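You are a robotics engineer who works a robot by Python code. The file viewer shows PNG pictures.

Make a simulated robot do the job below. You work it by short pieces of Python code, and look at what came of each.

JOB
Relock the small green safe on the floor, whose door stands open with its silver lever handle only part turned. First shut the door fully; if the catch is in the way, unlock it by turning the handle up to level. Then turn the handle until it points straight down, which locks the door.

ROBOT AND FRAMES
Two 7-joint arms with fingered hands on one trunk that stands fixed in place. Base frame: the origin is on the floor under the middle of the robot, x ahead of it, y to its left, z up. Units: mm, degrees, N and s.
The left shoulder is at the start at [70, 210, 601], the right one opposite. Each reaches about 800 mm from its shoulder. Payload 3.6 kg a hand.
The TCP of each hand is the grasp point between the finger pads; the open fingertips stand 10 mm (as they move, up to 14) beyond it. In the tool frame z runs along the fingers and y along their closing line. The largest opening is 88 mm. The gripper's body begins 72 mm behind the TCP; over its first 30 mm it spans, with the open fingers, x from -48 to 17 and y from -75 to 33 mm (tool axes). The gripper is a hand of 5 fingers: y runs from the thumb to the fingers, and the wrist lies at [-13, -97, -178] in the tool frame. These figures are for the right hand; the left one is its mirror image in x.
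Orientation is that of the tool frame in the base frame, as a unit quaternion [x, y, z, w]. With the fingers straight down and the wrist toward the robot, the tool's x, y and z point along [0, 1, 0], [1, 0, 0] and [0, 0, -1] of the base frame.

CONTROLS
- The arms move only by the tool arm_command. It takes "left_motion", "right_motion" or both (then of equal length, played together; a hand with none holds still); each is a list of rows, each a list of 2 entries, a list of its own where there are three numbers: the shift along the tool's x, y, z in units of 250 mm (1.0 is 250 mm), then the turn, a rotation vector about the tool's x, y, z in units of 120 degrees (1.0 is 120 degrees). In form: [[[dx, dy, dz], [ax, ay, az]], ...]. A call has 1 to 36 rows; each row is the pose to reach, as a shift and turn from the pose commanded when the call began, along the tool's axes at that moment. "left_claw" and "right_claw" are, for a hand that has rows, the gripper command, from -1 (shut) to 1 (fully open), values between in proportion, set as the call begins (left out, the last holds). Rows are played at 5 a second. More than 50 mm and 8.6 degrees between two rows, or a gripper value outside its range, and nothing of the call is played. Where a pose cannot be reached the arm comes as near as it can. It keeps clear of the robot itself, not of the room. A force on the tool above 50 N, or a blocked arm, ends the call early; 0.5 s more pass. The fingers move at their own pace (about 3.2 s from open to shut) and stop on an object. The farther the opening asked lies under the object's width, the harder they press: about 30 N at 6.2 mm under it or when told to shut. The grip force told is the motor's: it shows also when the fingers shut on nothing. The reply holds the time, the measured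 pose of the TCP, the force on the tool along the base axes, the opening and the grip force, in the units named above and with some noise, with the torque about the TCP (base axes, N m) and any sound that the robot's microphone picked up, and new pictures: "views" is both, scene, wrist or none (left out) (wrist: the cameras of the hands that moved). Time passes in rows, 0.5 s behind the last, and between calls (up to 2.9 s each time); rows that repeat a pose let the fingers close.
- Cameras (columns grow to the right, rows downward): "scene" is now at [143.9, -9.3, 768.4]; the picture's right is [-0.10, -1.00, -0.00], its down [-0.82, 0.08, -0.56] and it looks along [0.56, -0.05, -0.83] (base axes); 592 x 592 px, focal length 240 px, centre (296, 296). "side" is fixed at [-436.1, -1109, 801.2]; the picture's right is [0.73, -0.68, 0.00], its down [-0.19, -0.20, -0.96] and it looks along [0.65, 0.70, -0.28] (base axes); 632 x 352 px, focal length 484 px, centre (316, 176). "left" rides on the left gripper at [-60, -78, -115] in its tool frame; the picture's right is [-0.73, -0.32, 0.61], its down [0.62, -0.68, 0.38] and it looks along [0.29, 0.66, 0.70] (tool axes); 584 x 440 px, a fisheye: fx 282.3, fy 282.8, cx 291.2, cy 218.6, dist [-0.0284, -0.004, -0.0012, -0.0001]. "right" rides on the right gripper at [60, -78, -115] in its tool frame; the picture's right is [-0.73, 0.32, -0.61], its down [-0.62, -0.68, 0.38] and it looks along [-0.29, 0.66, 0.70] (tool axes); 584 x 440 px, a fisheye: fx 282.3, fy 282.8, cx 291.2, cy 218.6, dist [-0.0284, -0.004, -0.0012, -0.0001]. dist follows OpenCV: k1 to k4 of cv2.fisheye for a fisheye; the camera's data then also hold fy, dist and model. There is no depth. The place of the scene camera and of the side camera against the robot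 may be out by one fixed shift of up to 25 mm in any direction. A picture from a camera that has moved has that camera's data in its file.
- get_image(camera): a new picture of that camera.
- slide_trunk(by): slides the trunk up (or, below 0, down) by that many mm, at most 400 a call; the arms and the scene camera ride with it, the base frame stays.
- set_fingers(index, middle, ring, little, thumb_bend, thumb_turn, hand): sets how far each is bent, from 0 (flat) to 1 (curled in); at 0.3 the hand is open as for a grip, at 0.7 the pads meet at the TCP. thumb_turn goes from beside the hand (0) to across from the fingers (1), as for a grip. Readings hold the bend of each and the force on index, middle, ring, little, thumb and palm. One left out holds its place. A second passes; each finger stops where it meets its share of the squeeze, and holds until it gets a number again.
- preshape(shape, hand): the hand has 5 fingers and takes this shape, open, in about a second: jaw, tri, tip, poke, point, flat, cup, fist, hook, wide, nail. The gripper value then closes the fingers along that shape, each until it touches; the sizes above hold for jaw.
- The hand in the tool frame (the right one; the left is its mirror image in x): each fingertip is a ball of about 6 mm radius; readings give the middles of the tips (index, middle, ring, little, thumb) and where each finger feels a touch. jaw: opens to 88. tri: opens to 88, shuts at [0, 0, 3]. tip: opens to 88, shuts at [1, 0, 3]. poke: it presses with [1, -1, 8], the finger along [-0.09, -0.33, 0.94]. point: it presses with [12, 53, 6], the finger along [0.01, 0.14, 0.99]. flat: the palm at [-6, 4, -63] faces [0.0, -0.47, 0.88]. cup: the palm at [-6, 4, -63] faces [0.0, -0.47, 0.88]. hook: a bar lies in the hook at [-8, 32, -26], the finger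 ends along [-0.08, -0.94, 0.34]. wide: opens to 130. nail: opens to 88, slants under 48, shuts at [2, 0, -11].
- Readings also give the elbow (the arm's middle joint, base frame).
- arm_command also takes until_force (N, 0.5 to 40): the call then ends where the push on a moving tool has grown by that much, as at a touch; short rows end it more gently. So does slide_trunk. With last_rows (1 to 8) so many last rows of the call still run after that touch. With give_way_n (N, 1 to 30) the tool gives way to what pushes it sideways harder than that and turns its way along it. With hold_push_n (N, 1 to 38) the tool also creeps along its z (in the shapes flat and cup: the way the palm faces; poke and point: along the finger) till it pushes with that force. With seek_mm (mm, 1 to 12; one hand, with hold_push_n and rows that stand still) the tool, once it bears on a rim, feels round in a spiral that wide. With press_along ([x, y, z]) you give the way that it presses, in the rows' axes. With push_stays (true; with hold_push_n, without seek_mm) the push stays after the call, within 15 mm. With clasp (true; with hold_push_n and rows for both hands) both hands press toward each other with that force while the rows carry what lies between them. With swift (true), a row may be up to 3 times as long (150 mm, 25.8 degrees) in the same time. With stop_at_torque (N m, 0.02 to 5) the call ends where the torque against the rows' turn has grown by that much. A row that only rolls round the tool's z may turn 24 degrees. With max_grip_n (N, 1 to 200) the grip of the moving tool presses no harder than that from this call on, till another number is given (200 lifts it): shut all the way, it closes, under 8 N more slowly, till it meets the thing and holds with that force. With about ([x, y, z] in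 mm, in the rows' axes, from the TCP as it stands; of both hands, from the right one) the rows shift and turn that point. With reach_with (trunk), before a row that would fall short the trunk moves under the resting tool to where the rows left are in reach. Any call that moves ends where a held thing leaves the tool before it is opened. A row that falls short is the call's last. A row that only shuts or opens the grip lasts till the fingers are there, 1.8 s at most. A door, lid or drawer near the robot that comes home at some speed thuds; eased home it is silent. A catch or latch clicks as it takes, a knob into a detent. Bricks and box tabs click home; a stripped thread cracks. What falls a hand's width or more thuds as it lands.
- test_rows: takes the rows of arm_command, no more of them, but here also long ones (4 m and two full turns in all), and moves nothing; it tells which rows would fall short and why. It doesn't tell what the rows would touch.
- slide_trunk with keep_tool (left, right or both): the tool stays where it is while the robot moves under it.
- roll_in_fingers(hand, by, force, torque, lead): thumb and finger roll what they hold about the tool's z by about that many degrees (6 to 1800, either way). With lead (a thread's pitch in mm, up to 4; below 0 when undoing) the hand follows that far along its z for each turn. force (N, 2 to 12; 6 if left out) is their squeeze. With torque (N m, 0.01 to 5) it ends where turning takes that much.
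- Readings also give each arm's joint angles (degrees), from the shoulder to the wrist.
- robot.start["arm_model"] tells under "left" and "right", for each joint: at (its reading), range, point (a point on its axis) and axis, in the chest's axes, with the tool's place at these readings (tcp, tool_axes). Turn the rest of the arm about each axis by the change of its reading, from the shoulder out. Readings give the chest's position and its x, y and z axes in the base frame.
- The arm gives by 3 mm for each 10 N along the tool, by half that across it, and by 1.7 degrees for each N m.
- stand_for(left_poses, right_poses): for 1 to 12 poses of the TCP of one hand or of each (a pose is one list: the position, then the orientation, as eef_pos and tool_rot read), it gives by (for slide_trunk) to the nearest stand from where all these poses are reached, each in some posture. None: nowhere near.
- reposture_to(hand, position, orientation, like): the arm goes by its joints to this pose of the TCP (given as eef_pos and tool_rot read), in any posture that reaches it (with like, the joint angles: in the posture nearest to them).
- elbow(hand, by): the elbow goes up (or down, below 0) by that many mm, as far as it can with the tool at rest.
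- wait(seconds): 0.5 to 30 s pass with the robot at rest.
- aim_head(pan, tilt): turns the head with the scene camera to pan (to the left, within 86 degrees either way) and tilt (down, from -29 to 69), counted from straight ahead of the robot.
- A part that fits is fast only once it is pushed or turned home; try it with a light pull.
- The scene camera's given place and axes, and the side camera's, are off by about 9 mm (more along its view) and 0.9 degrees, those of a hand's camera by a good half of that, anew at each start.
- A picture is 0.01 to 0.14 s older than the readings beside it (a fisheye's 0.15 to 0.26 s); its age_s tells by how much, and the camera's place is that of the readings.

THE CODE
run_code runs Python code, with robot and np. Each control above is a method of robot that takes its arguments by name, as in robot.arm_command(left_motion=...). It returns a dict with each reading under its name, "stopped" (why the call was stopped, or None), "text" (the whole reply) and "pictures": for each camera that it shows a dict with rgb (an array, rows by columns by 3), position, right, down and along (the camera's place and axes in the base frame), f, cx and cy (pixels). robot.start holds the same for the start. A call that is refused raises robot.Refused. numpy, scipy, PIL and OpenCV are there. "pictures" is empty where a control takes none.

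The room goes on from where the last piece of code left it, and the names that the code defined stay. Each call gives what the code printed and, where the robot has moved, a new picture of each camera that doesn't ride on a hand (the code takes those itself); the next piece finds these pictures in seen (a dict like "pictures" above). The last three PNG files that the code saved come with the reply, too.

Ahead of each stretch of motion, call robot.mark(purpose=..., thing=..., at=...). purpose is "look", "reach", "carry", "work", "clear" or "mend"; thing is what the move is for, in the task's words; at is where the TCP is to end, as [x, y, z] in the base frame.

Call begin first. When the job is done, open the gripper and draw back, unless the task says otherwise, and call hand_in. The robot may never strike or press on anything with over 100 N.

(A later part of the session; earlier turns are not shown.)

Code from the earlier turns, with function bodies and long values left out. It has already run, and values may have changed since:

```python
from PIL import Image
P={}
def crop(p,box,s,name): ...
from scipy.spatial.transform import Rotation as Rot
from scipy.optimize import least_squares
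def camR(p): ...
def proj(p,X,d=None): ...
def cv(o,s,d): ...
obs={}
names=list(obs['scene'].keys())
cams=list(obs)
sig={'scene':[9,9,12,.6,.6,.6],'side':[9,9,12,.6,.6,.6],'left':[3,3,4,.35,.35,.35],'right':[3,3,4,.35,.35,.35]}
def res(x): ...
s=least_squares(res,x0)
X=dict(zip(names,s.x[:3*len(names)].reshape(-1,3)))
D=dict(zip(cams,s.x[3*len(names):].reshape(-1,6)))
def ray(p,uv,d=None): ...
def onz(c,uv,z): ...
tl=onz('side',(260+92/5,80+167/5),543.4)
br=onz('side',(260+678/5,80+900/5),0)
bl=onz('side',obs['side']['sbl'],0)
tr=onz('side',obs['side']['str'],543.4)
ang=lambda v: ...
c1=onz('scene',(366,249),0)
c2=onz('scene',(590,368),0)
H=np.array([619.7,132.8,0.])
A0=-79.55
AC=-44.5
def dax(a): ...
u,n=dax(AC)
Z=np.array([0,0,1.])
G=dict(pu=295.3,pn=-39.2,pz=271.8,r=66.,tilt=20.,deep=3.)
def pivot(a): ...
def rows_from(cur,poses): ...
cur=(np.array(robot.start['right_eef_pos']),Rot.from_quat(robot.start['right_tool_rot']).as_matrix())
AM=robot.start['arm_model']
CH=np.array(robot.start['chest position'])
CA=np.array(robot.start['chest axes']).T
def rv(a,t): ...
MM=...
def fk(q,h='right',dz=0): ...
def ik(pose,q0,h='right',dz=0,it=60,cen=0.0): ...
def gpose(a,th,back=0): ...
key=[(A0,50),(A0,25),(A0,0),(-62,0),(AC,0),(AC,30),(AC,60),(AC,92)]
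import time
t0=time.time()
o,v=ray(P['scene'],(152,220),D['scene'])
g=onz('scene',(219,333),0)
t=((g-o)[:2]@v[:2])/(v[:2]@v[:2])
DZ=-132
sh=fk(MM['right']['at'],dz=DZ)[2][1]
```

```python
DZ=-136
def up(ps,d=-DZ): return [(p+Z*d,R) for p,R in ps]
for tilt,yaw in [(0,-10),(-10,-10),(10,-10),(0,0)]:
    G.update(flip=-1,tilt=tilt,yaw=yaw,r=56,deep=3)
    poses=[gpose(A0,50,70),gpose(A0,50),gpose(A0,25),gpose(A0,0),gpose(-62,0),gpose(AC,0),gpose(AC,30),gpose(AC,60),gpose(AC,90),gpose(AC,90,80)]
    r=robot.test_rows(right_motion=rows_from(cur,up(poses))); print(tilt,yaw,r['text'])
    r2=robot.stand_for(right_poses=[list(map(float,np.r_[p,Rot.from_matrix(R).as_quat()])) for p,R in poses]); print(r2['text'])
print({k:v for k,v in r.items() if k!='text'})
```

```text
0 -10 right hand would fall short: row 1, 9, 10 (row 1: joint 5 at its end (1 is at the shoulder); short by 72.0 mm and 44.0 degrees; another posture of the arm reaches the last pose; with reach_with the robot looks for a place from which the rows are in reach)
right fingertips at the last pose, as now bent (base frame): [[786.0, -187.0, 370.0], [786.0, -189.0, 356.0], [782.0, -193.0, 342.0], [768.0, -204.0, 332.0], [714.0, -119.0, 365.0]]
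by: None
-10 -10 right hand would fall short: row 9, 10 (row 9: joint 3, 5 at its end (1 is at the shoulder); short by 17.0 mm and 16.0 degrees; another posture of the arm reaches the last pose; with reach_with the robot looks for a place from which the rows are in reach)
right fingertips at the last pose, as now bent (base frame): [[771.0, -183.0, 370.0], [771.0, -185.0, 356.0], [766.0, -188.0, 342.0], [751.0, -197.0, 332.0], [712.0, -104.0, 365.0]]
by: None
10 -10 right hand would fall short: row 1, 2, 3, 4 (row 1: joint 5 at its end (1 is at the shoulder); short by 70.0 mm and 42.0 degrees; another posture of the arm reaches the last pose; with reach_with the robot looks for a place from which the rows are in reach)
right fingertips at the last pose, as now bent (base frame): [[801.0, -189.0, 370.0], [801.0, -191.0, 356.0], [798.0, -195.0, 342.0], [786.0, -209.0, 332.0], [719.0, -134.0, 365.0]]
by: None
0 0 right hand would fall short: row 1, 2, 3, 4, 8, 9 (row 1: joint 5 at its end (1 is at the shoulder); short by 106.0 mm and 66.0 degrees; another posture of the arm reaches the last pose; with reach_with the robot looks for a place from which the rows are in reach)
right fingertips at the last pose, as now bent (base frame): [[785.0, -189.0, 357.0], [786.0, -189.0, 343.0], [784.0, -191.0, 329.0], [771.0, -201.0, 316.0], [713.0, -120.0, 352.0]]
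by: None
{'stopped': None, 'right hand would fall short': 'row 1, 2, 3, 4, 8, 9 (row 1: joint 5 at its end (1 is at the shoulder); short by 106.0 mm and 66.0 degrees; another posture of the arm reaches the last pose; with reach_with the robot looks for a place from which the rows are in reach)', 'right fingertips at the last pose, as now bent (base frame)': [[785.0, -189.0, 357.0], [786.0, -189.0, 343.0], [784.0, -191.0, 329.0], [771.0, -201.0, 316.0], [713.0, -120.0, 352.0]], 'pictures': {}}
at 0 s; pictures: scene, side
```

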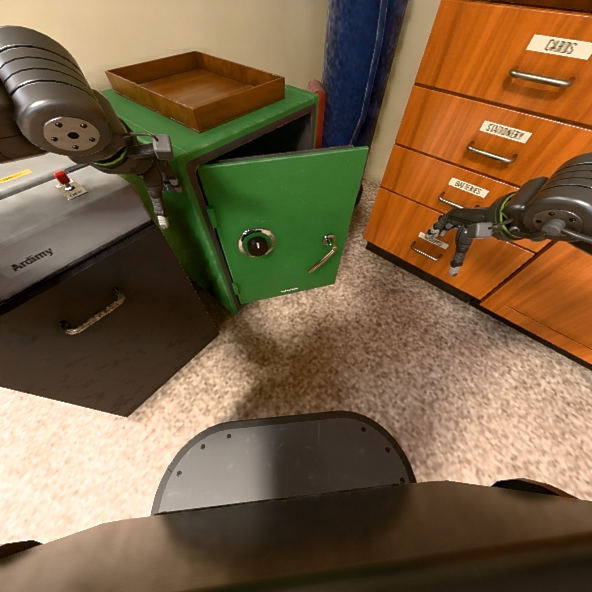

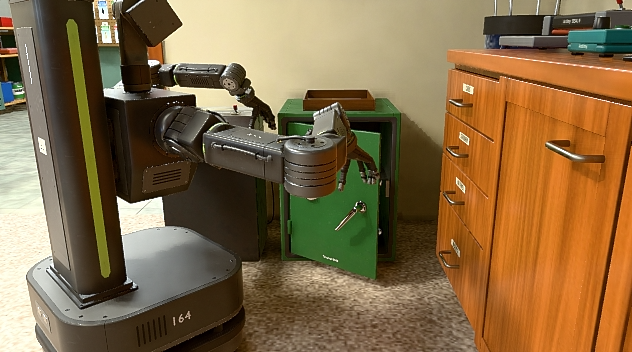

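```python
def ik_fix(pose,q0,j3,dz):
    q=np.array(q0,float); q[2]=j3; W=250; idx=[0,1,3,4,5,6]
    for k in range(80):
        p,R,pts,axs=fk(q,'right',dz)
        e=np.r_[pose[0]-p,W*Rot.from_matrix(pose[1]@R.T).as_rotvec()]
        if np.linalg.norm(e)<0.3: break
        J=np.vstack([np.cross(axs,p-pts).T,W*axs.T])[:,idx]
        dq=np.degrees(J.T@np.linalg.solve(J@J.T+25*np.eye(6),e)); mx=abs(dq).max()
        if mx>20: dq*=20/mx
        q[idx]+=dq; q[3]=max(q[3],12)
    q=(q+180)%360-180
    return q,np.linalg.norm(e),pts[3]
def other(q):
    q=q.copy(); q[4]+=180; q[6]+=180; q[5]*=-1; return (q+180)%360-180
G.update(flip=-1,tilt=0,yaw=-10,r=56,deep=3)
key2=[(A0,50,70),(A0,50,0),(A0,25,0),(A0,0,0),(-68,0,0),(-56,0,0),(AC,0,0),(AC,22,0),(AC,45,0),(AC,68,0),(AC,90,0),(AC,90,70)]
for j3 in [-10,-45,-80,-110]:
    q=np.array([30,33,-58,93,134,43,42.]); print('j3',j3)
    for k in key2:
        q,e,el=ik_fix(gpose(*k),q,j3,DZ); qq=q if q[5]>0 else other(q)
        print(k,qq.round(),other(qq)[4:].round(),round(e,1),el.round())
```

```text
j3 -10
(-79.55, 50, 70) [  5. -12. -10. 119. 149.  67. -44.] [-31. -67. 136.] 0.1 [ 125. -141.  170.]
(-79.55, 50, 0) [ 16. -12. -10. 102. 148.  63. -38.] [-32. -63. 142.] 0.1 [ 182. -142.  186.]
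(-79.55, 25, 0) [ 21.  -8. -10. 106. 169.  75. -25.] [-11. -75. 155.] 0.0 [ 204. -165.  191.]
(-79.55, 0, 0) [  25.    1.  -10.  107. -168.   79.   -6.] [ 12. -79. 174.] 0.0 [ 224. -209.  198.]
(-68, 0, 0) [  34.    5.  -10.   92. -152.   74.  -17.] [ 28. -74. 163.] 0.0 [ 266. -234.  228.]
(-56, 0, 0) [  46.    5.  -10.   69. -138.   70.  -34.] [ 42. -70. 146.] 0.0 [ 312. -234.  274.]
(-44.5, 0, 0) [  65.    2.  -10.   32. -127.   65.  -59.] [ 53. -65. 121.] 0.0 [ 361. -215.  363.]
(-44.5, 22, 0) [  56.    0.  -10.   47. -142.   58.  -65.] [ 38. -58. 115.] 0.0 [ 340. -208.  316.]
(-44.5, 45, 0) [  50.   -1.  -10.   51. -155.   44.  -75.] [ 25. -44. 105.] 0.0 [ 324. -200.  289.]
(-44.5, 68, 0) [  48.   -2.  -10.   47. -165.   25.  -87.] [ 15. -25.  93.] 0.0 [ 317. -195.  280.]
(-44.5, 90, 0) [  51.   -2.  -10.   33. -154.    2. -115.] [26. -2. 65.] 0.2 [ 327. -193.  295.]
(-44.5, 90, 70) [  36.    6.  -10.   64. -164.   16. -102.] [ 16. -16.  78.] 0.0 [ 272. -235.  233.]
j3 -45
(-79.55, 50, 70) [ 26.  29. -45. 119. 166.  86.   2.] [ -14.  -86. -178.] 0.0 [ 211. -342.  224.]
(-79.55, 50, 0) [ 33.  21. -45. 102. 166.  79.   0.] [ -14.  -79. -180.] 0.1 [ 248. -303.  230.]
(-79.55, 25, 0) [  38.   26.  -45.  106. -172.   76.   16.] [   8.  -76. -164.] 0.0 [ 262. -328.  253.]
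(-79.55, 0, 0) [  42.   33.  -45.  107. -152.   65.   32.] [  28.  -65. -148.] 0.0 [ 265. -361.  279.]
(-68, 0, 0) [  48.   31.  -45.   92. -134.   55.   10.] [  46.  -55. -170.] 0.0 [ 288. -352.  298.]
(-56, 0, 0) [  56.   24.  -45.   69. -114.   52.  -20.] [ 66. -52. 160.] 0.0 [ 322. -317.  322.]
(-44.5, 0, 0) [ 70.  10. -45.  32. -94.  56. -55.] [ 86. -56. 125.] 0.0 [ 364. -244.  378.]
(-44.5, 22, 0) [  62.   13.  -45.   47. -115.   46.  -53.] [ 65. -46. 127.] 0.0 [ 349. -259.  342.]
(-44.5, 45, 0) [  57.   13.  -45.   51. -138.   35.  -54.] [ 42. -35. 126.] 0.0 [ 337. -258.  317.]
(-44.5, 68, 0) [  54.   11.  -45.   47. -165.   21.  -50.] [ 15. -21. 130.] 0.0 [ 331. -247.  303.]
(-44.5, 90, 0) [ 56.   6. -45.  33. 115.   9.  10.] [ -65.   -9. -170.] 0.2 [ 336. -223.  309.]
(-44.5, 90, 70) [ 45.  23. -45.  64. 157.  18. -28.] [-23. -18. 152.] 0.2 [ 290. -310.  273.]
j3 -80
(-79.55, 50, 70) [  55.   42.  -80.  119. -179.   90.   30.] [   1.  -90. -150.] 0.2 [ 277. -394.  328.]
(-79.55, 50, 0) [  59.   33.  -80.  102. -177.   82.   28.] [   3.  -82. -152.] 0.1 [ 306. -356.  329.]
(-79.55, 25, 0) [  64.   38.  -80.  106. -161.   70.   43.] [  19.  -70. -137.] 0.0 [ 306. -377.  357.]
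(-79.55, 0, 0) [  68.   44.  -80.  107. -148.   53.   56.] [  32.  -53. -124.] 0.0 [ 296. -403.  380.]
(-68, 0, 0) [  71.   41.  -80.   92. -128.   38.   30.] [  52.  -38. -150.] 0.0 [ 309. -390.  387.]
(-56, 0, 0) [ 74.  32. -80.  69. -92.  34. -13.] [ 88. -34. 167.] 0.0 [ 336. -350.  393.]
(-44.5, 0, 0) [ 78.  14. -80.  32. -59.  46. -58.] [121. -46. 122.] 0.1 [ 369. -259.  406.]
(-44.5, 22, 0) [ 74.  19. -80.  47. -87.  32. -49.] [ 93. -32. 131.] 0.0 [ 360. -283.  389.]
(-44.5, 45, 0) [  70.   19.  -80.   51. -125.   24.  -34.] [ 55. -24. 146.] 0.0 [ 354. -285.  368.]
(-44.5, 68, 0) [  66.   17.  -80.   47. -172.   18.   -9.] [  8. -18. 171.] 0.0 [ 349. -271.  349.]
(-44.5, 90, 0) [ 64.  11. -80.  33. 127.  18.  32.] [ -53.  -18. -148.] 0.1 [ 349. -239.  336.]
(-44.5, 90, 70) [ 61.  30. -80.  64. 146.  26.  13.] [ -34.  -26. -167.] 0.2 [ 317. -340.  333.]
j3 -110
(-79.55, 50, 70) [  81.   40. -110.  119. -169.   87.   50.] [  11.  -87. -130.] 0.1 [ 319. -387.  417.]
(-79.55, 50, 0) [  82.   32. -110.  102. -165.   78.   48.] [  15.  -78. -132.] 0.1 [ 342. -348.  419.]
(-79.55, 25, 0) [  88.   36. -110.  106. -155.   62.   63.] [  25.  -62. -117.] 0.0 [ 333. -370.  446.]
(-79.55, 0, 0) [  92.   43. -110.  107. -150.   44.   77.] [  30.  -44. -103.] 0.3 [ 315. -398.  462.]
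(-68, 0, 0) [  92.   39. -110.   92. -129.   25.   49.] [  51.  -25. -131.] 0.0 [ 325. -385.  463.]
(-56, 0, 0) [  90.   31. -110.   69.  -66.   20.  -20.] [114. -20. 160.] 0.0 [ 348. -345.  457.]
(-44.5, 0, 0) [  86.   14. -110.   32.  -25.   41.  -67.] [155. -41. 113.] 0.0 [ 374. -257.  433.]
(-44.5, 22, 0) [  86.   18. -110.   47.  -54.   22.  -57.] [126. -22. 123.] 0.0 [ 369. -279.  433.]
(-44.5, 45, 0) [  83.   18. -110.   51. -119.   13.  -13.] [ 61. -13. 167.] 0.0 [ 367. -281.  417.]
(-44.5, 68, 0) [  78.   16. -110.   47.  178.   18.   29.] [  -2.  -18. -151.] 0.0 [ 365. -268.  392.]
(-44.5, 90, 0) [  72.   10. -110.   33.  140.   24.   48.] [ -40.  -24. -132.] 0.2 [ 360. -236.  362.]
(-44.5, 90, 70) [  76.   29. -110.   64.  148.   34.   36.] [ -32.  -34. -144.] 0.1 [ 342. -336.  388.]
at 0 s; pictures: none, as the robot has not moved
```

```python
sh=fk(MM['right']['at'],dz=DZ)[2][1]
for tilt in [45,50,55,60,65]:
    for yaw in [0,5,10]:
        G.update(flip=1,tilt=tilt,yaw=yaw,r=64,deep=2)
        print(tilt,yaw,np.round([np.linalg.norm(p+R@[-13,-97,-178]-sh) for p,R in [gpose(*k) for k in key2]]))
G.update(flip=1,tilt=55,yaw=5,r=64,deep=2)
for j3 in [-45,-80,-110]:
    q=np.array([30,33,-58,93,0,20,0.]); print('j3',j3)
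    for k in key2:
        q,e,el=ik_fix(gpose(*k),q,j3,DZ); qq=q if q[5]>0 else other(q)
        print(k,qq.round(),other(qq)[4:].round(),round(e,1),el.round())
```

```text
45 0 [365. 419. 405. 395. 448. 512. 577. 572. 576. 589. 608. 545.]
45 5 [357. 415. 404. 397. 454. 521. 589. 581. 581. 589. 604. 537.]
45 10 [352. 413. 404. 401. 462. 532. 601. 592. 588. 592. 601. 533.]
50 0 [371. 420. 405. 395. 448. 512. 577. 567. 568. 581. 601. 539.]
50 5 [363. 416. 403. 397. 454. 522. 589. 577. 574. 581. 597. 531.]
50 10 [358. 413. 404. 400. 462. 532. 601. 587. 581. 583. 594. 526.]
55 0 [380. 423. 406. 397. 451. 515. 579. 565. 563. 575. 596. 535.]
55 5 [372. 419. 405. 399. 457. 524. 591. 574. 568. 575. 592. 528.]
55 10 [367. 416. 405. 402. 464. 534. 603. 585. 575. 577. 589. 523.]
60 0 [391. 428. 411. 401. 455. 519. 583. 564. 559. 570. 593. 535.]
60 5 [384. 424. 409. 403. 461. 528. 594. 573. 565. 570. 589. 527.]
60 10 [379. 421. 409. 406. 468. 538. 606. 584. 571. 572. 586. 522.]
65 0 [405. 435. 417. 408. 462. 525. 588. 565. 558. 568. 592. 537.]
65 5 [398. 431. 415. 409. 467. 534. 599. 575. 563. 568. 587. 529.]
65 10 [393. 427. 415. 412. 474. 543. 610. 585. 570. 570. 584. 524.]
j3 -45
(-79.55, 50, 70) [  31.   19.  -45.  115.  159.   72. -175.] [-21. -72.   5.] 0.0 [ 240. -293.  221.]
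(-79.55, 50, 0) [  32.   23.  -45.  103.  160.   59. -170.] [-20. -59.  10.] 0.2 [ 243. -312.  230.]
(-79.55, 25, 0) [  37.   28.  -45.  106.  175.   59. -151.] [ -5. -59.  29.] 0.0 [ 255. -334.  251.]
(-79.55, 0, 0) [  40.   34.  -45.  108. -172.   52. -131.] [  8. -52.  49.] 0.0 [ 258. -364.  275.]
(-68, 0, 0) [  47.   32.  -45.   92. -149.   37. -153.] [ 31. -37.  27.] 0.0 [ 282. -355.  294.]
(-56, 0, 0) [  55.   25.  -45.   70. -111.   31.  165.] [ 69. -31. -15.] 0.0 [ 318. -320.  317.]
(-44.5, 0, 0) [ 69.  11. -45.  33. -75.  41. 118.] [105. -41. -62.] 0.1 [ 362. -248.  372.]
(-44.5, 22, 0) [ 62.  13. -45.  45. -90.  32. 113.] [ 90. -32. -67.] 0.0 [ 348. -261.  340.]
(-44.5, 45, 0) [  57.   13.  -45.   49. -101.   22.   99.] [ 79. -22. -81.] 0.3 [ 337. -260.  318.]
(-44.5, 68, 0) [ 55.  11. -45.  45. -88.  12.  63.] [  92.  -12. -117.] 0.1 [ 332. -249.  306.]
(-44.5, 90, 0) [ 57.   7. -45.  30. -20.  14. -28.] [160. -14. 152.] 0.1 [ 339. -225.  314.]
(-44.5, 90, 70) [  42.   18.  -45.   68. -167.    6.  120.] [ 13.  -6. -60.] 0.1 [ 285. -288.  258.]
j3 -80
(-79.55, 50, 70) [  60.   34.  -80.  115.  170.   80. -144.] [-10. -80.  36.] 0.0 [ 309. -356.  335.]
(-79.55, 50, 0) [  58.   35.  -80.  103.  168.   67. -141.] [-12. -67.  39.] 0.1 [ 301. -364.  328.]
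(-79.55, 25, 0) [  63.   39.  -80.  106.  178.   60. -121.] [ -2. -60.  59.] 0.0 [ 301. -382.  353.]
(-79.55, 0, 0) [  67.   45.  -80.  108. -175.   49. -100.] [  5. -49.  80.] 0.0 [ 291. -406.  374.]
(-68, 0, 0) [  70.   42.  -80.   92. -161.   27. -115.] [ 19. -27.  65.] 0.0 [ 305. -393.  383.]
(-56, 0, 0) [ 73.  33. -80.  70. -96.  13. 176.] [ 84. -13.  -4.] 0.0 [ 333. -353.  389.]
(-44.5, 0, 0) [ 77.  15. -80.  32. -34.  33. 109.] [146. -33. -71.] 0.0 [ 368. -262.  401.]
(-44.5, 22, 0) [ 74.  19. -80.  45. -49.  19. 102.] [131. -19. -78.] 0.0 [ 359. -284.  385.]
(-44.5, 45, 0) [ 70.  19. -80.  49. -60.   8.  89.] [120.  -8. -91.] 0.0 [ 353. -285.  367.]
(-44.5, 68, 0) [ 67.  17. -80.  45.  42.   4. -36.] [-138.   -4.  144.] 0.1 [ 350. -272.  349.]
(-44.5, 90, 0) [ 65.  11. -80.  30.  47.  16. -63.] [-133.  -16.  117.] 0.0 [ 350. -239.  338.]
(-44.5, 90, 70) [  59.   27.  -80.   68.  122.   17. -141.] [-58. -17.  39.] 0.0 [ 320. -324.  323.]
j3 -110
(-79.55, 50, 70) [  87.   32. -110.  115. -179.   82. -121.] [  1. -82.  59.] 0.2 [ 345. -348.  439.]
(-79.55, 50, 0) [  82.   33. -110.  103.  175.   70. -119.] [ -5. -70.  61.] 0.2 [ 338. -357.  416.]
(-79.55, 25, 0) [  87.   38. -110.  106. -179.   61.  -98.] [  1. -61.  82.] 0.0 [ 329. -376.  440.]
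(-79.55, 0, 0) [  90.   43. -110.  108. -179.   48.  -76.] [  1. -48. 104.] 0.0 [ 313. -400.  456.]
(-68, 0, 0) [  90.   40. -110.   92.  180.   25.  -77.] [ -0. -25. 103.] 0.0 [ 323. -388.  457.]
(-56, 0, 0) [  89.   32. -110.   70.   67.    2.   34.] [-113.   -2. -146.] 0.3 [ 346. -348.  452.]
(-44.5, 0, 0) [  85.   14. -110.   33.    6.   31.   94.] [-174.  -31.  -86.] 0.1 [ 373. -260.  428.]
(-44.5, 22, 0) [  85.   18. -110.   45.   12.   15.   66.] [-168.  -15. -114.] 0.0 [ 368. -280.  427.]
(-44.5, 45, 0) [  82.   18. -110.   49.   62.    8.   -7.] [-118.   -8.  173.] 0.0 [ 366. -281.  413.]
(-44.5, 68, 0) [  78.   16. -110.   45.   94.   15.  -62.] [-86. -15. 118.] 0.3 [ 364. -269.  390.]
(-44.5, 90, 0) [  72.   10. -110.   31.   85.   24.  -72.] [-95. -24. 108.] 0.1 [ 360. -237.  362.]
(-44.5, 90, 70) [  76.   26. -110.   68.  125.   30. -119.] [-55. -30.  61.] 0.1 [ 348. -319.  384.]
at 0 s; pictures: none, as the robot has not moved
```

```python
G.update(flip=1,tilt=55,yaw=6,r=67,deep=3)
q0=MM['right']['at']
hand_pts=np.array([[x,y,z] for x in(-48,20) for y,z in[(-57,9),(57,9),(62,-25),(33,-90),(-75,-100)]]+[[80,-78,-115]])
def clear(p,R):
    W=p+hand_pts@R.T; u,n=dax(A0); uc,nc=dax(AC)
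    lev=np.linspace(X['elb'],X['tip'],8)
    return (-(W-H)@n).min()+5, np.linalg.norm(W[:,None]-lev,axis=2).min(), 500-((W-H)@uc).max()
for qe in [[55,50,-72,122,-20,-66,40],[56,58,-72,125,-20,-60,40],[54,42,-72,116,-16,-70,35]]:
    print(qe)
    for s_ in np.linspace(0,1,9):
        q=q0+(np.array(qe)-q0)*s_; p,R,pts,_=fk(q,dz=DZ); print(p.round(),pts[5].round(),pts[3].round(),np.round(clear(p,R)))
    pg,Rg=gpose(A0,50,50); print('to pregrasp',pg,np.degrees(Rot.from_matrix(R.T@Rg).magnitude()))
curL=(np.array(robot.start['left_eef_pos']),Rot.from_quat(robot.start['left_tool_rot']).as_matrix())
for d in [(-120,-20,60),(-90,-10,140),(-120,-20,90)]:
    r=robot.test_rows(left_motion=rows_from(curL,[(curL[0]+d,curL[1])])); q,e=ik((curL[0]+d,curL[1]),MM['left']['at'],'left'); print(d,r['text'][:150],q.round(),fk(q,'left',DZ)[2][3])
```

```text
[55, 50, -72, 122, -20, -66, 40]
[ 454. -324.  297.] [ 357. -337.  475.] [ 126. -513.  443.] [186. 187. 220.]
[ 462. -221.  308.] [ 367. -322.  456.] [ 143. -508.  427.] [162. 126. 279.]
[ 467. -146.  353.] [ 375. -305.  438.] [ 159. -501.  413.] [145. 133. 328.]
[ 480. -109.  408.] [ 382. -286.  421.] [ 176. -493.  399.] [128. 147. 346.]
[ 508. -108.  450.] [ 388. -265.  405.] [ 193. -483.  386.] [108. 159. 311.]
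[ 543. -127.  459.] [ 391. -243.  390.] [ 209. -471.  375.] [ 86. 163. 306.]
[ 575. -150.  433.] [ 393. -219.  376.] [ 225. -458.  364.] [ 63. 158. 288.]
[ 593. -167.  380.] [ 392. -194.  363.] [ 240. -444.  355.] [ 47. 102. 273.]
[ 589. -174.  315.] [ 390. -168.  351.] [ 255. -428.  347.] [ 43.  66. 273.]
to pregrasp [ 595.79 -101.48  248.85] 13.325874345153808
[56, 58, -72, 125, -20, -60, 40]
[ 454. -324.  297.] [ 357. -337.  475.] [ 126. -513.  443.] [186. 187. 220.]
[ 459. -228.  308.] [ 364. -325.  458.] [ 139. -509.  431.] [165. 131. 277.]
[ 463. -156.  349.] [ 370. -311.  442.] [ 152. -504.  420.] [152. 133. 325.]
[ 475. -121.  402.] [ 375. -296.  427.] [ 165. -499.  409.] [137. 145. 342.]
[ 499. -119.  443.] [ 379. -280.  413.] [ 178. -492.  399.] [119. 155. 308.]
[ 532. -139.  457.] [ 382. -262.  399.] [ 191. -484.  390.] [ 99. 160. 300.]
[ 564. -167.  437.] [ 383. -244.  385.] [ 204. -476.  382.] [ 79. 154. 283.]
[ 582. -190.  391.] [ 383. -225.  373.] [ 217. -466.  375.] [ 63. 120. 264.]
[ 583. -206.  331.] [ 382. -206.  361.] [ 230. -456.  368.] [ 57.  72. 254.]
to pregrasp [ 595.79 -101.48  248.85] 15.571827073177944
[54, 42, -72, 116, -16, -70, 35]
[ 454. -324.  297.] [ 357. -337.  475.] [ 126. -513.  443.] [186. 187. 220.]
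[ 465. -217.  308.] [ 371. -321.  454.] [ 146. -506.  424.] [158. 122. 279.]
[ 473. -139.  354.] [ 383. -302.  434.] [ 167. -497.  406.] [138. 127. 328.]
[ 491. -102.  411.] [ 393. -280.  414.] [ 187. -486.  389.] [116. 143. 342.]
[ 524. -102.  449.] [ 401. -255.  396.] [ 206. -472.  373.] [ 91. 147. 306.]
[ 564. -120.  451.] [ 407. -227.  379.] [ 225. -456.  360.] [ 63. 147. 305.]
[ 597. -140.  415.] [ 409. -197.  364.] [ 243. -437.  347.] [ 38. 141. 282.]
[ 611. -150.  352.] [ 409. -166.  350.] [ 260. -417.  336.] [ 23.  67. 274.]
[ 599. -148.  279.] [ 406. -134.  337.] [ 275. -395.  327.] [ 26.  56. 280.]
to pregrasp [ 595.79 -101.48  248.85] 6.7127682221586085
(-120, -20, 60) every row is in reach
left fingertips at the last pose, as now bent (base frame): [[469.0, 148.0, 557.0], [470.0, 162.0, 556.0], [470.0, 176.0, 559.0] [ 130.   54. -103.  133.   84.  -81.   79.] [229.21 442.73 589.54]
(-90, -10, 140) every row is in reach
left fingertips at the last pose, as now bent (base frame): [[499.0, 158.0, 637.0], [500.0, 172.0, 636.0], [500.0, 186.0, 639.0] [ 141.   50. -106.  118.   95.  -81.   66.] [214.05 427.92 628.53]
(-120, -20, 90) every row is in reach
left fingertips at the last pose, as now bent (base frame): [[469.0, 148.0, 587.0], [470.0, 162.0, 586.0], [470.0, 176.0, 589.0] [ 136.   53. -104.  130.   90.  -81.   76.] [219.13 438.43 608.45]
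at 0 s; pictures: scene, side
```

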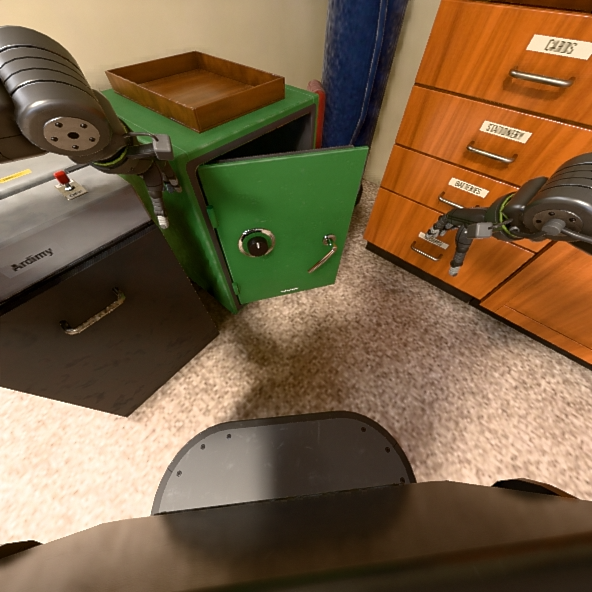

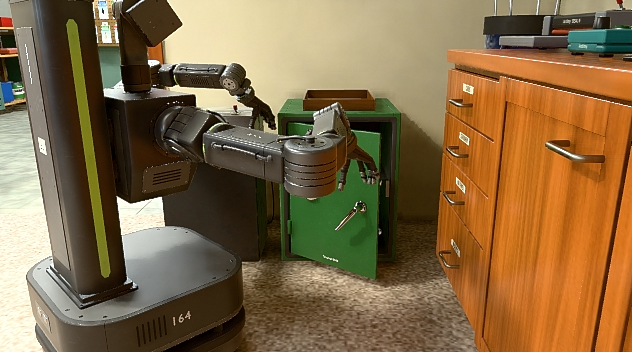

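```python
def lin(a,b,N,ease=True):
    dv=Rot.from_matrix(a[1].T@b[1]).as_rotvec(); out=[]
    for i in range(1,N+1):
        s=i/N
        if ease: s=0.5*s+0.5*(3*s*s-2*s**3)
        out.append((a[0]+(b[0]-a[0])*s,a[1]@Rot.from_rotvec(dv*s).as_matrix()))
    return out
def pose_of(r,h='right'): return np.array(r[h+'_eef_pos'],float),Rot.from_quat(r[h+'_tool_rot']).as_matrix()
tl_=curL[0]+[-110,-15,110]
robot.mark(purpose='clear',thing='small green safe',at=list(map(float,tl_)))
r=robot.arm_command(left_motion=rows_from(curL,lin(curL,(tl_,curL[1]),6)))
print(r['text'])
if not r['stopped']:
    down=r.get('trunk travel left (down, up)',[-137])[0]
    robot.mark(purpose='reach',thing='silver lever handle',at=[455,-324,433+down])
    r=robot.slide_trunk(by=down); print(r['text'])
```

```text
time_s: 1.9
left_eef_pos: [428.0, 157.8, 609.9]
left_tool_rot: [0.707, 0.707, -0.001, 0.0]
left_wrist_force: [0.5, -0.4, 0.3]
left_torque: [-0.01, -0.02, -0.02]
left_finger_gap: 87.6
left_finger_force: 0.0
left_shape: jaw
left_bend: [0.3, 0.3, 0.3, 0.3, 0.3, 0.97]
left_finger forces: [0.0, 0.0, 0.0, 0.0, 0.0, 0.1]
left_fingertips: [[-5.2, 49.1, 2.2], [9.3, 49.9, 3.1], [23.2, 50.5, 0.5], [36.5, 48.0, -15.7], [0.8, -49.7, 0.7]]
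left_joint angles: [148.6, 50.4, -116.0, 126.3, 95.8, -74.8, 72.0]
left_elbow: [189.4, 428.4, 777.3]
right_eef_pos: [454.3, -324.4, 433.4]
right_tool_rot: [0.707, 0.707, 0.0, -0.001]
right_wrist_force: [-0.4, -0.3, 0.3]
right_torque: [0.01, 0.0, -0.01]
right_finger_gap: 87.5
right_finger_force: 0.0
right_shape: jaw
right_bend: [0.3, 0.3, 0.3, 0.3, 0.3, 0.97]
right_finger forces: [0.0, 0.0, 0.1, 0.0, 0.0, 0.0]
right_fingertips: [[4.5, 49.2, 1.8], [-9.7, 49.8, 2.7], [-22.7, 50.5, 0.5], [-36.2, 47.8, -16.3], [0.5, -50.8, 0.6]]
right_joint angles: [47.2, 83.3, -42.7, 128.4, -116.6, 69.7, -133.7]
right_elbow: [123.7, -515.4, 578.4]
left joints allow a turn about the tool's z of: [110.0, -70.0]
trunk travel left (down, up): [-137.0, 803.0]
chest position: [1.7, -0.7, 600.2]
chest axes: [[1.0, 0.0, -0.0019], [0.0, 1.0, 0.0005], [0.0019, -0.0005, 1.0]]
head pan, tilt: [-5.5, 55.8]
time_s: 4.3
left_eef_pos: [426.8, 157.1, 472.1]
left_tool_rot: [0.707, 0.707, 0.0, -0.001]
left_wrist_force: [0.3, -0.1, 0.2]
left_torque: [0.02, 0.02, 0.0]
left_finger_gap: 87.6
left_finger_force: 0.0
left_shape: jaw
left_bend: [0.3, 0.3, 0.3, 0.3, 0.3, 0.97]
left_finger forces: [0.0, 0.0, 0.1, 0.0, 0.0, 0.0]
left_fingertips: [[-5.2, 49.1, 2.2], [9.3, 49.9, 3.1], [23.2, 50.5, 0.5], [36.5, 48.0, -15.7], [0.8, -49.7, 0.7]]
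left_joint angles: [148.5, 50.3, -115.9, 126.3, 95.8, -74.8, 72.1]
left_elbow: [193.8, 432.4, 642.0]
right_eef_pos: [454.9, -324.1, 295.8]
right_tool_rot: [0.707, 0.707, -0.001, 0.0]
right_wrist_force: [-0.5, 0.0, 0.0]
right_torque: [0.0, -0.01, -0.02]
right_finger_gap: 87.5
right_finger_force: 0.0
right_shape: jaw
right_bend: [0.3, 0.3, 0.3, 0.3, 0.3, 0.97]
right_finger forces: [0.0, 0.0, 0.0, 0.1, 0.1, 0.1]
right_fingertips: [[4.5, 49.2, 1.8], [-9.7, 49.8, 2.7], [-22.7, 50.5, 0.5], [-36.2, 47.8, -16.3], [0.5, -50.8, 0.6]]
right_joint angles: [47.0, 83.2, -42.5, 128.2, -116.7, 69.6, -133.8]
right_elbow: [127.5, -515.1, 440.8]
trunk travel left (down, up): [0.0, 940.0]
chest position: [1.2, -0.2, 464.4]
chest axes: [[1.0, 0.0, -0.0019], [0.0, 1.0, 0.0005], [0.0019, -0.0005, 1.0]]
head pan, tilt: [-5.5, 55.8]
at 4 s; pictures: scene, side
```

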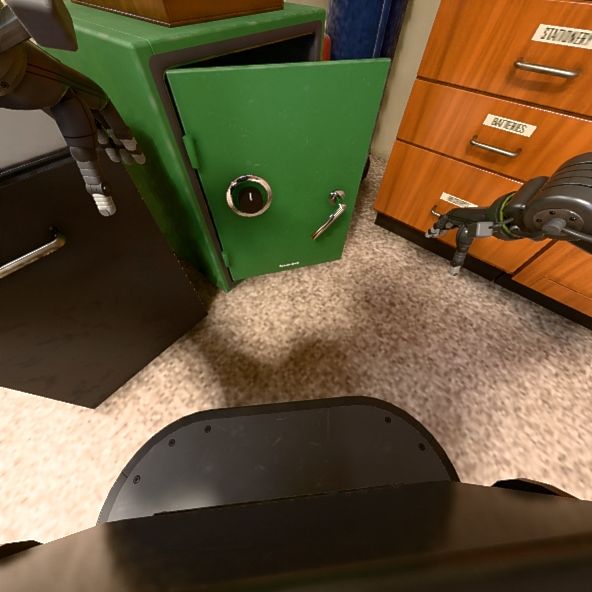

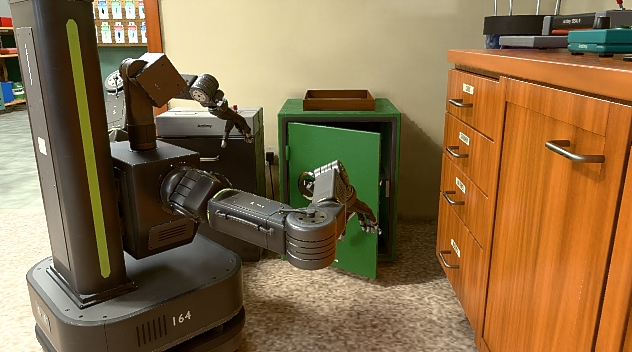

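```python
P2={c:robot.get_image(camera=c)['pictures'][c] for c in ['scene','left','right']}
from PIL import ImageDraw
def overlay(p,d,pts,box,s,name):
    im=Image.fromarray(p['rgb']).crop(box); im=im.resize((int(im.width*s),int(im.height*s)),Image.LANCZOS); dr=ImageDraw.Draw(im)
    for k,x in pts.items():
        uv=(proj(p,x,d)-box[:2])*s; dr.ellipse([uv[0]-3,uv[1]-3,uv[0]+3,uv[1]+3],outline='cyan'); dr.text((uv[0]+5,uv[1]),k,fill='cyan')
    im.save(name)
overlay(P2['scene'],D['scene'],X,(140,0,410,300),3.5,'a.png')
overlay(P2['left'],D['left'],X,(250,0,584,300),3.5,'b.png')
overlay(P2['right'],D['right'],X,(0,0,300,220),4,'c.png')
qe=np.array([56,56,-72,126,-20,-64,40.]); pe,Re,_,_=fk(qe,dz=DZ); print(pe,clear(pe,Re))
```

```text
[ 578.06 -196.95  332.94] (np.float64(58.77167869450126), np.float64(76.45145849823173), np.float64(265.6805681314704))
at 4 s; pictures: a.png, b.png, c.png
```

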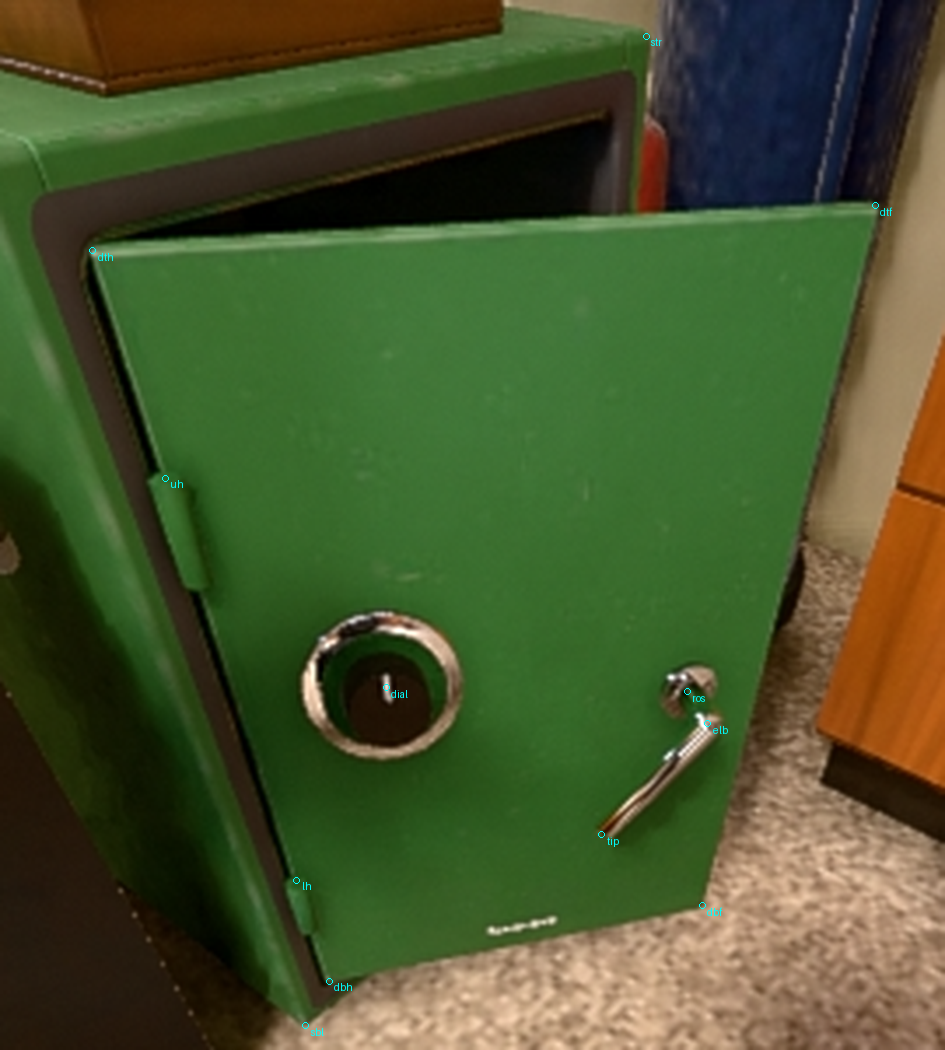

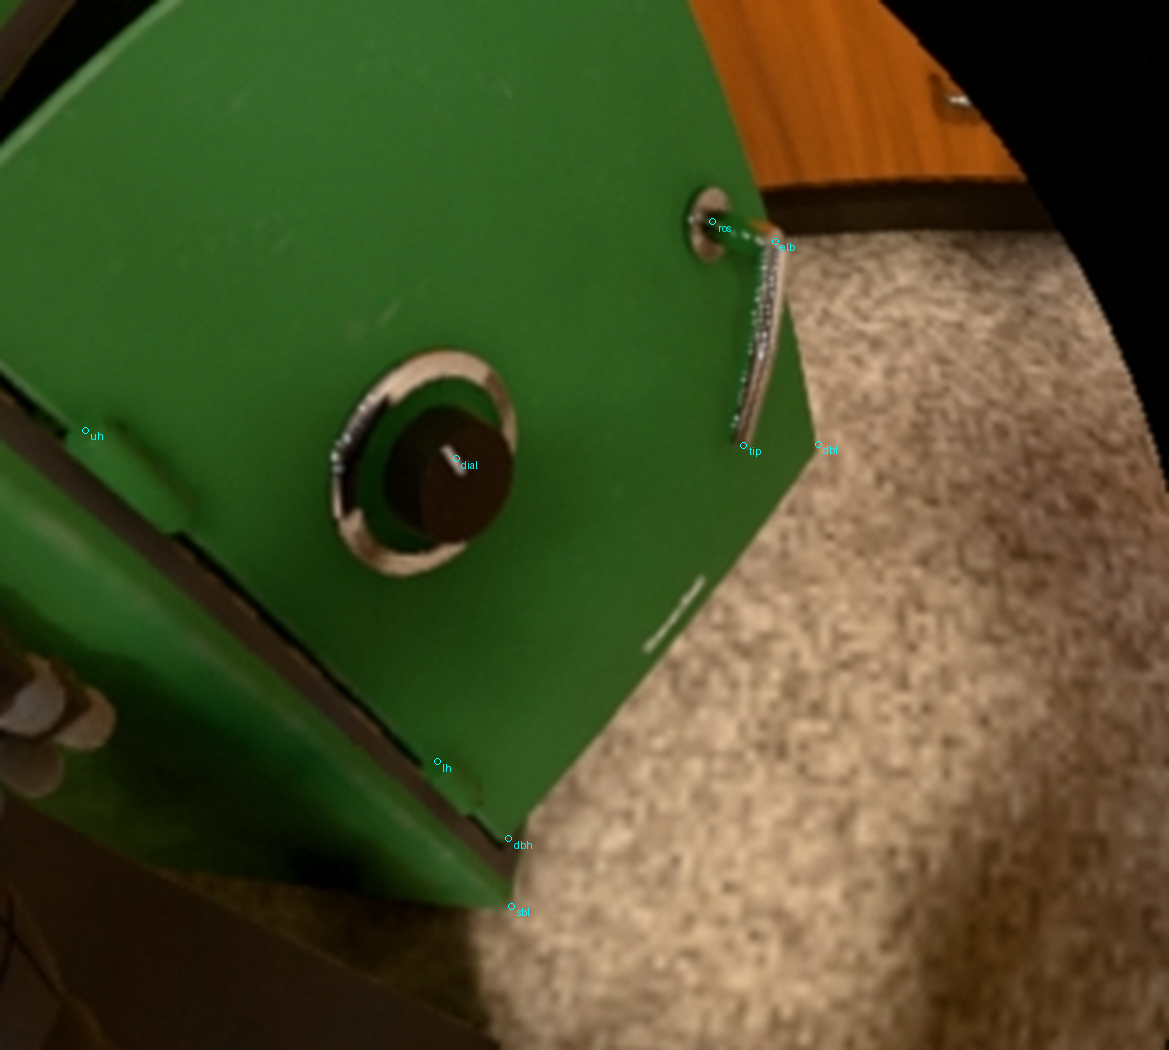

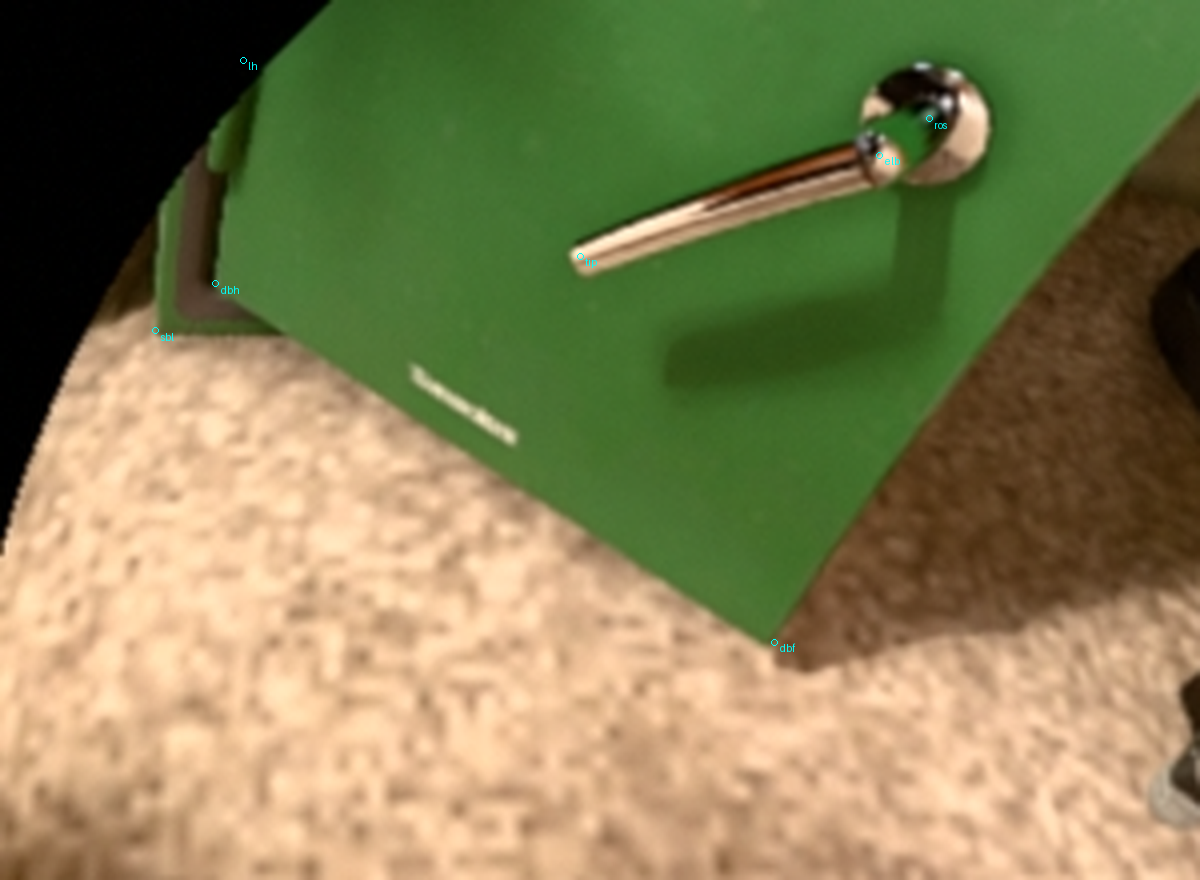

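```python
def show(r):
    print('t',r['time_s'],'stopped',r['stopped'])
    for k,v in r.items():
        if k in('text','pictures','time_s','stopped') or k.startswith('left') or k.startswith('chest axes') or k.startswith('head'): continue
        print(' ',k,v)
robot.mark(purpose='reach',thing='silver lever handle',at=list(map(float,pe)))
r=robot.reposture_to(hand='right',position=list(map(float,pe)),orientation=list(map(float,Rot.from_matrix(Re).as_quat())),like=list(map(float,qe)))
show(r); cur=pose_of(r)
poses=[gpose(A0,50,45),gpose(A0,50),gpose(A0,25),gpose(A0,-2),gpose(-68,0),gpose(-56,0),gpose(-50,0),gpose(AC+0.7,0),gpose(AC,15),gpose(AC,30),gpose(AC,45),gpose(AC,60),gpose(AC,75),gpose(AC,92),gpose(AC,92,60)]
print(robot.test_rows(right_motion=rows_from(cur,poses))['text'])
P3=robot.get_image(camera='right')['pictures']['right']
overlay(P3,D['right'],X,(0,0,584,440),2,'a.png')
```

```text
t 8.0 stopped None
  right_eef_pos [578.9, -197.0, 332.5]
  right_tool_rot [0.434, 0.717, 0.042, 0.543]
  right_wrist_force [-0.1, 0.3, -0.3]
  right_torque [0.0, 0.01, -0.01]
  right_finger_gap 87.6
  right_finger_force 0.1
  right_shape jaw
  right_bend [0.3, 0.3, 0.3, 0.3, 0.3, 0.97]
  right_finger forces [0.0, 0.0, 0.0, 0.0, 0.0, 0.1]
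  right_fingertips [[4.5, 49.2, 1.8], [-9.7, 49.8, 2.7], [-22.7, 50.5, 0.5], [-36.2, 47.8, -16.3], [0.5, -50.8, 0.6]]
  right_joint angles [60.1, 56.6, -76.7, 126.0, -19.9, -64.9, 42.2]
  right_elbow [242.2, -451.2, 374.7]
  trunk travel left (down, up) [0.0, 940.0]
  chest position [0.5, 0.2, 464.7]
every row is in reach
right fingertips at the last pose, as now bent (base frame): [[757.0, -45.0, 204.0], [759.0, -44.0, 218.0], [757.0, -44.0, 232.0], [742.0, -43.0, 247.0], [740.0, -143.0, 211.0]]
at 8 s; pictures: scene, side, a.png
```

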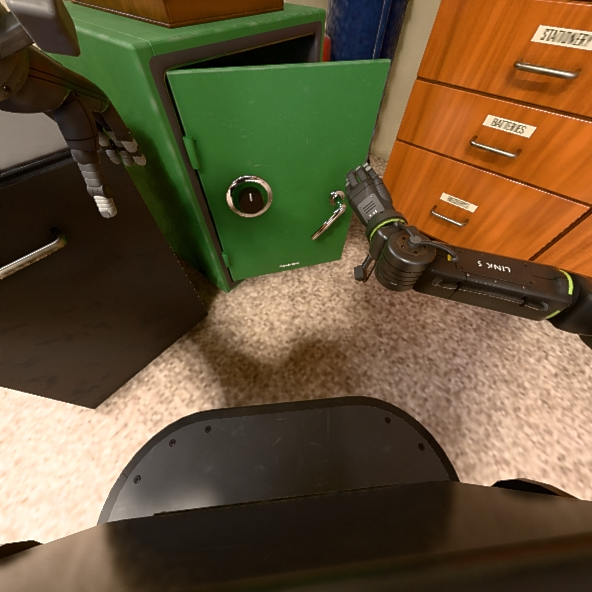

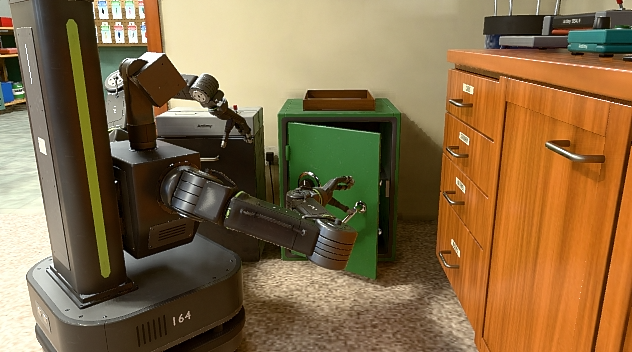

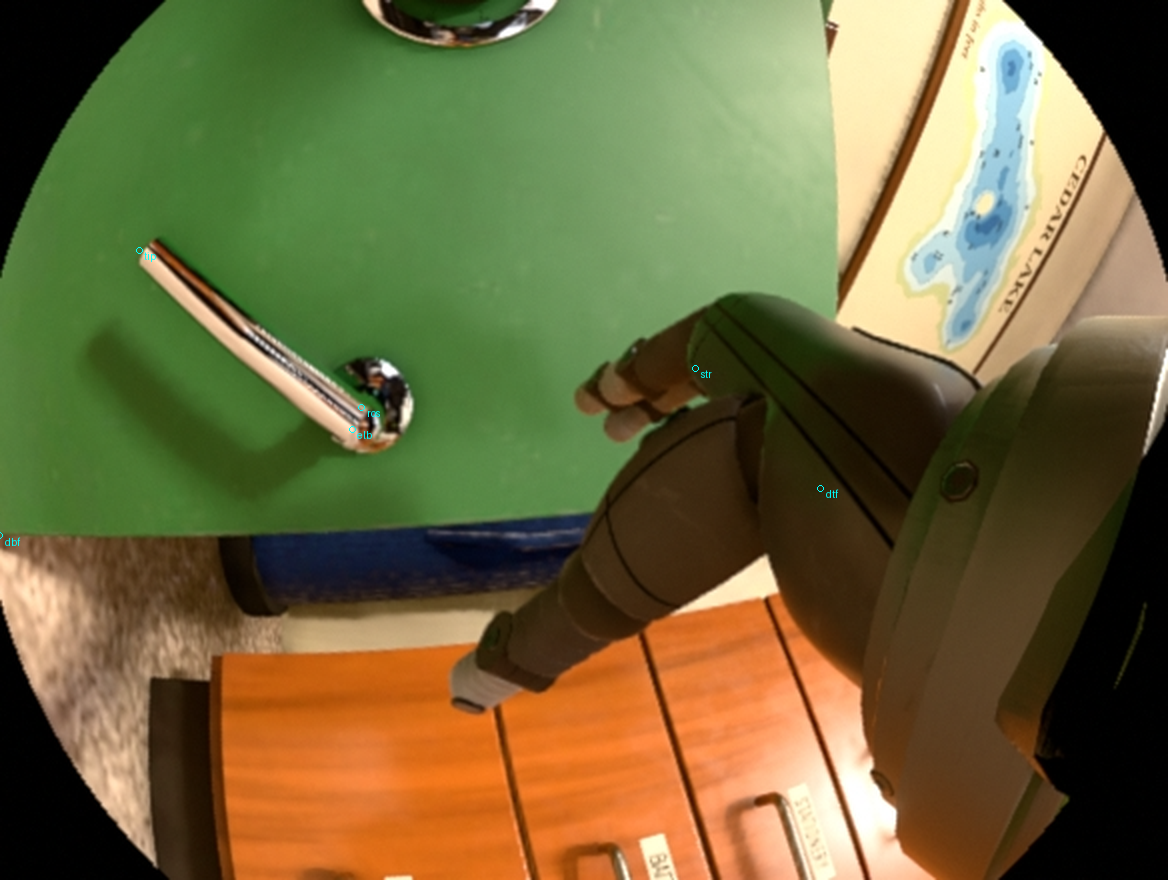

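```python
views=[(c,P[c],obs[c]) for c in cams]
views.append(('scene',P2['scene'],cv((140,0),3.5,dict(dtf=(878,204),dth=(92,250),dbf=(703,908),dbh=(328,981),ros=(689,691),elb=(708,724),tip=(608,833),dial=(387,688),sbl=(308,1023),str=(649,36),uh=(163,478),lh=(297,881)))))
views.append(('left',P2['left'],cv((250,0),3.5,dict(ros=(711,224),elb=(770,240),tip=(738,441),dial=(454,460),dbf=(818,450),dbh=(508,843),sbl=(512,905)))))
views.append(('right',P2['right'],cv((0,0),4,dict(ros=(926,123),elb=(878,158),tip=(577,262),dbf=(772,648),dbh=(219,287),sbl=(159,335)))))
views.append(('right',P3,cv((0,0),2,dict(tip=(149,250),elb=(357,428),ros=(368,404)))))
def res(x):
    X=dict(zip(names,x[:3*len(names)].reshape(-1,3))); D=dict(zip(cams,x[3*len(names):].reshape(-1,6)))
    r=[]
    for c,p,ob in views:
        for k,uv in ob.items(): r+=list((proj(p,X[k],D[c])-uv)/0.7)
    for c in cams: r+=list(D[c]/sig[c])
    r+=[X['sbl'][2]/2]
    r+=list((X['dtf']-X['dbf'])[:2]/1)+list((X['dth']-X['dbh'])[:2]/1)+list((X['uh']-X['lh'])[:2]/1)
    r+=[X['dtf'][2]-X['dth'][2],X['dbf'][2]-X['dbh'][2],X['ros'][2]-X['elb'][2]]
    return np.array(r)
s=least_squares(res,s.x)
X=dict(zip(names,s.x[:3*len(names)].reshape(-1,3))); D=dict(zip(cams,s.x[3*len(names):].reshape(-1,6)))
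print(D,s.cost)
H=(X['uh']+X['lh'])/2; H[2]=0; A0=ang(X['dtf']+X['dbf']-X['dth']-X['dbh']); AC=ang(X['str']-X['sbl']); print(H,A0,AC)
u,n=dax(A0)
for k in X: print(k,X[k],np.round([(X[k]-H)@u,(X[k]-H)@n],1))
d=X['tip']-X['elb']; TH0=np.degrees(np.arctan2(-d[2],-d@u)); print(TH0,np.linalg.norm(d))
pts=dict(X); pts.update({f'f{i}':cur[0]+cur[1]@np.array(t) for i,t in enumerate(r['right_fingertips'])})
overlay(P3,D['right'],pts,(50,90,370,380),3.5,'a.png')
```

```text
{'scene': array([-5.37, -6.99, 14.36, -0.35,  0.52, -0.92]), 'side': array([ 0.95,  1.58,  5.09, -0.01,  0.75,  0.68]), 'left': array([-1.77,  3.82, -3.25,  0.18, -0.03,  0.35]), 'right': array([ 2.28, -1.2 , -4.06,  0.02,  0.15, -0.25])} 32.70639647574643
[617.86 134.15   0.  ] -79.64336624085831 -44.40691607652672
dtf [ 687.47 -211.12  515.15] [352.2   6.4]
dth [624.03 135.65 515.48] [-0.4  6.3]
dbf [ 687.36 -211.37   30.48] [352.4   6.2]
dbh [623.94 135.99  30.69] [-0.7  6.3]
ros [ 669.87 -155.51  273.31] [294.3  -0.9]
elb [ 634.54 -163.26  272.8 ] [295.6 -37.1]
tip [619.83 -95.37 192.08] [226.1 -39.3]
dial [611.2   44.72 324.15] [ 86.8 -22.6]
sbl [600.04 160.48   0.21] [-29.1 -12.8]
str [ 897.81 -131.19  542.93] [311.3 227.7]
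uh [617.76 134.49 435.23] [-0.3 -0. ]
lh [617.96 133.82 162.89] [0.3 0. ]
49.30115638212409 106.49344783140279
at 8 s; pictures: a.png
```

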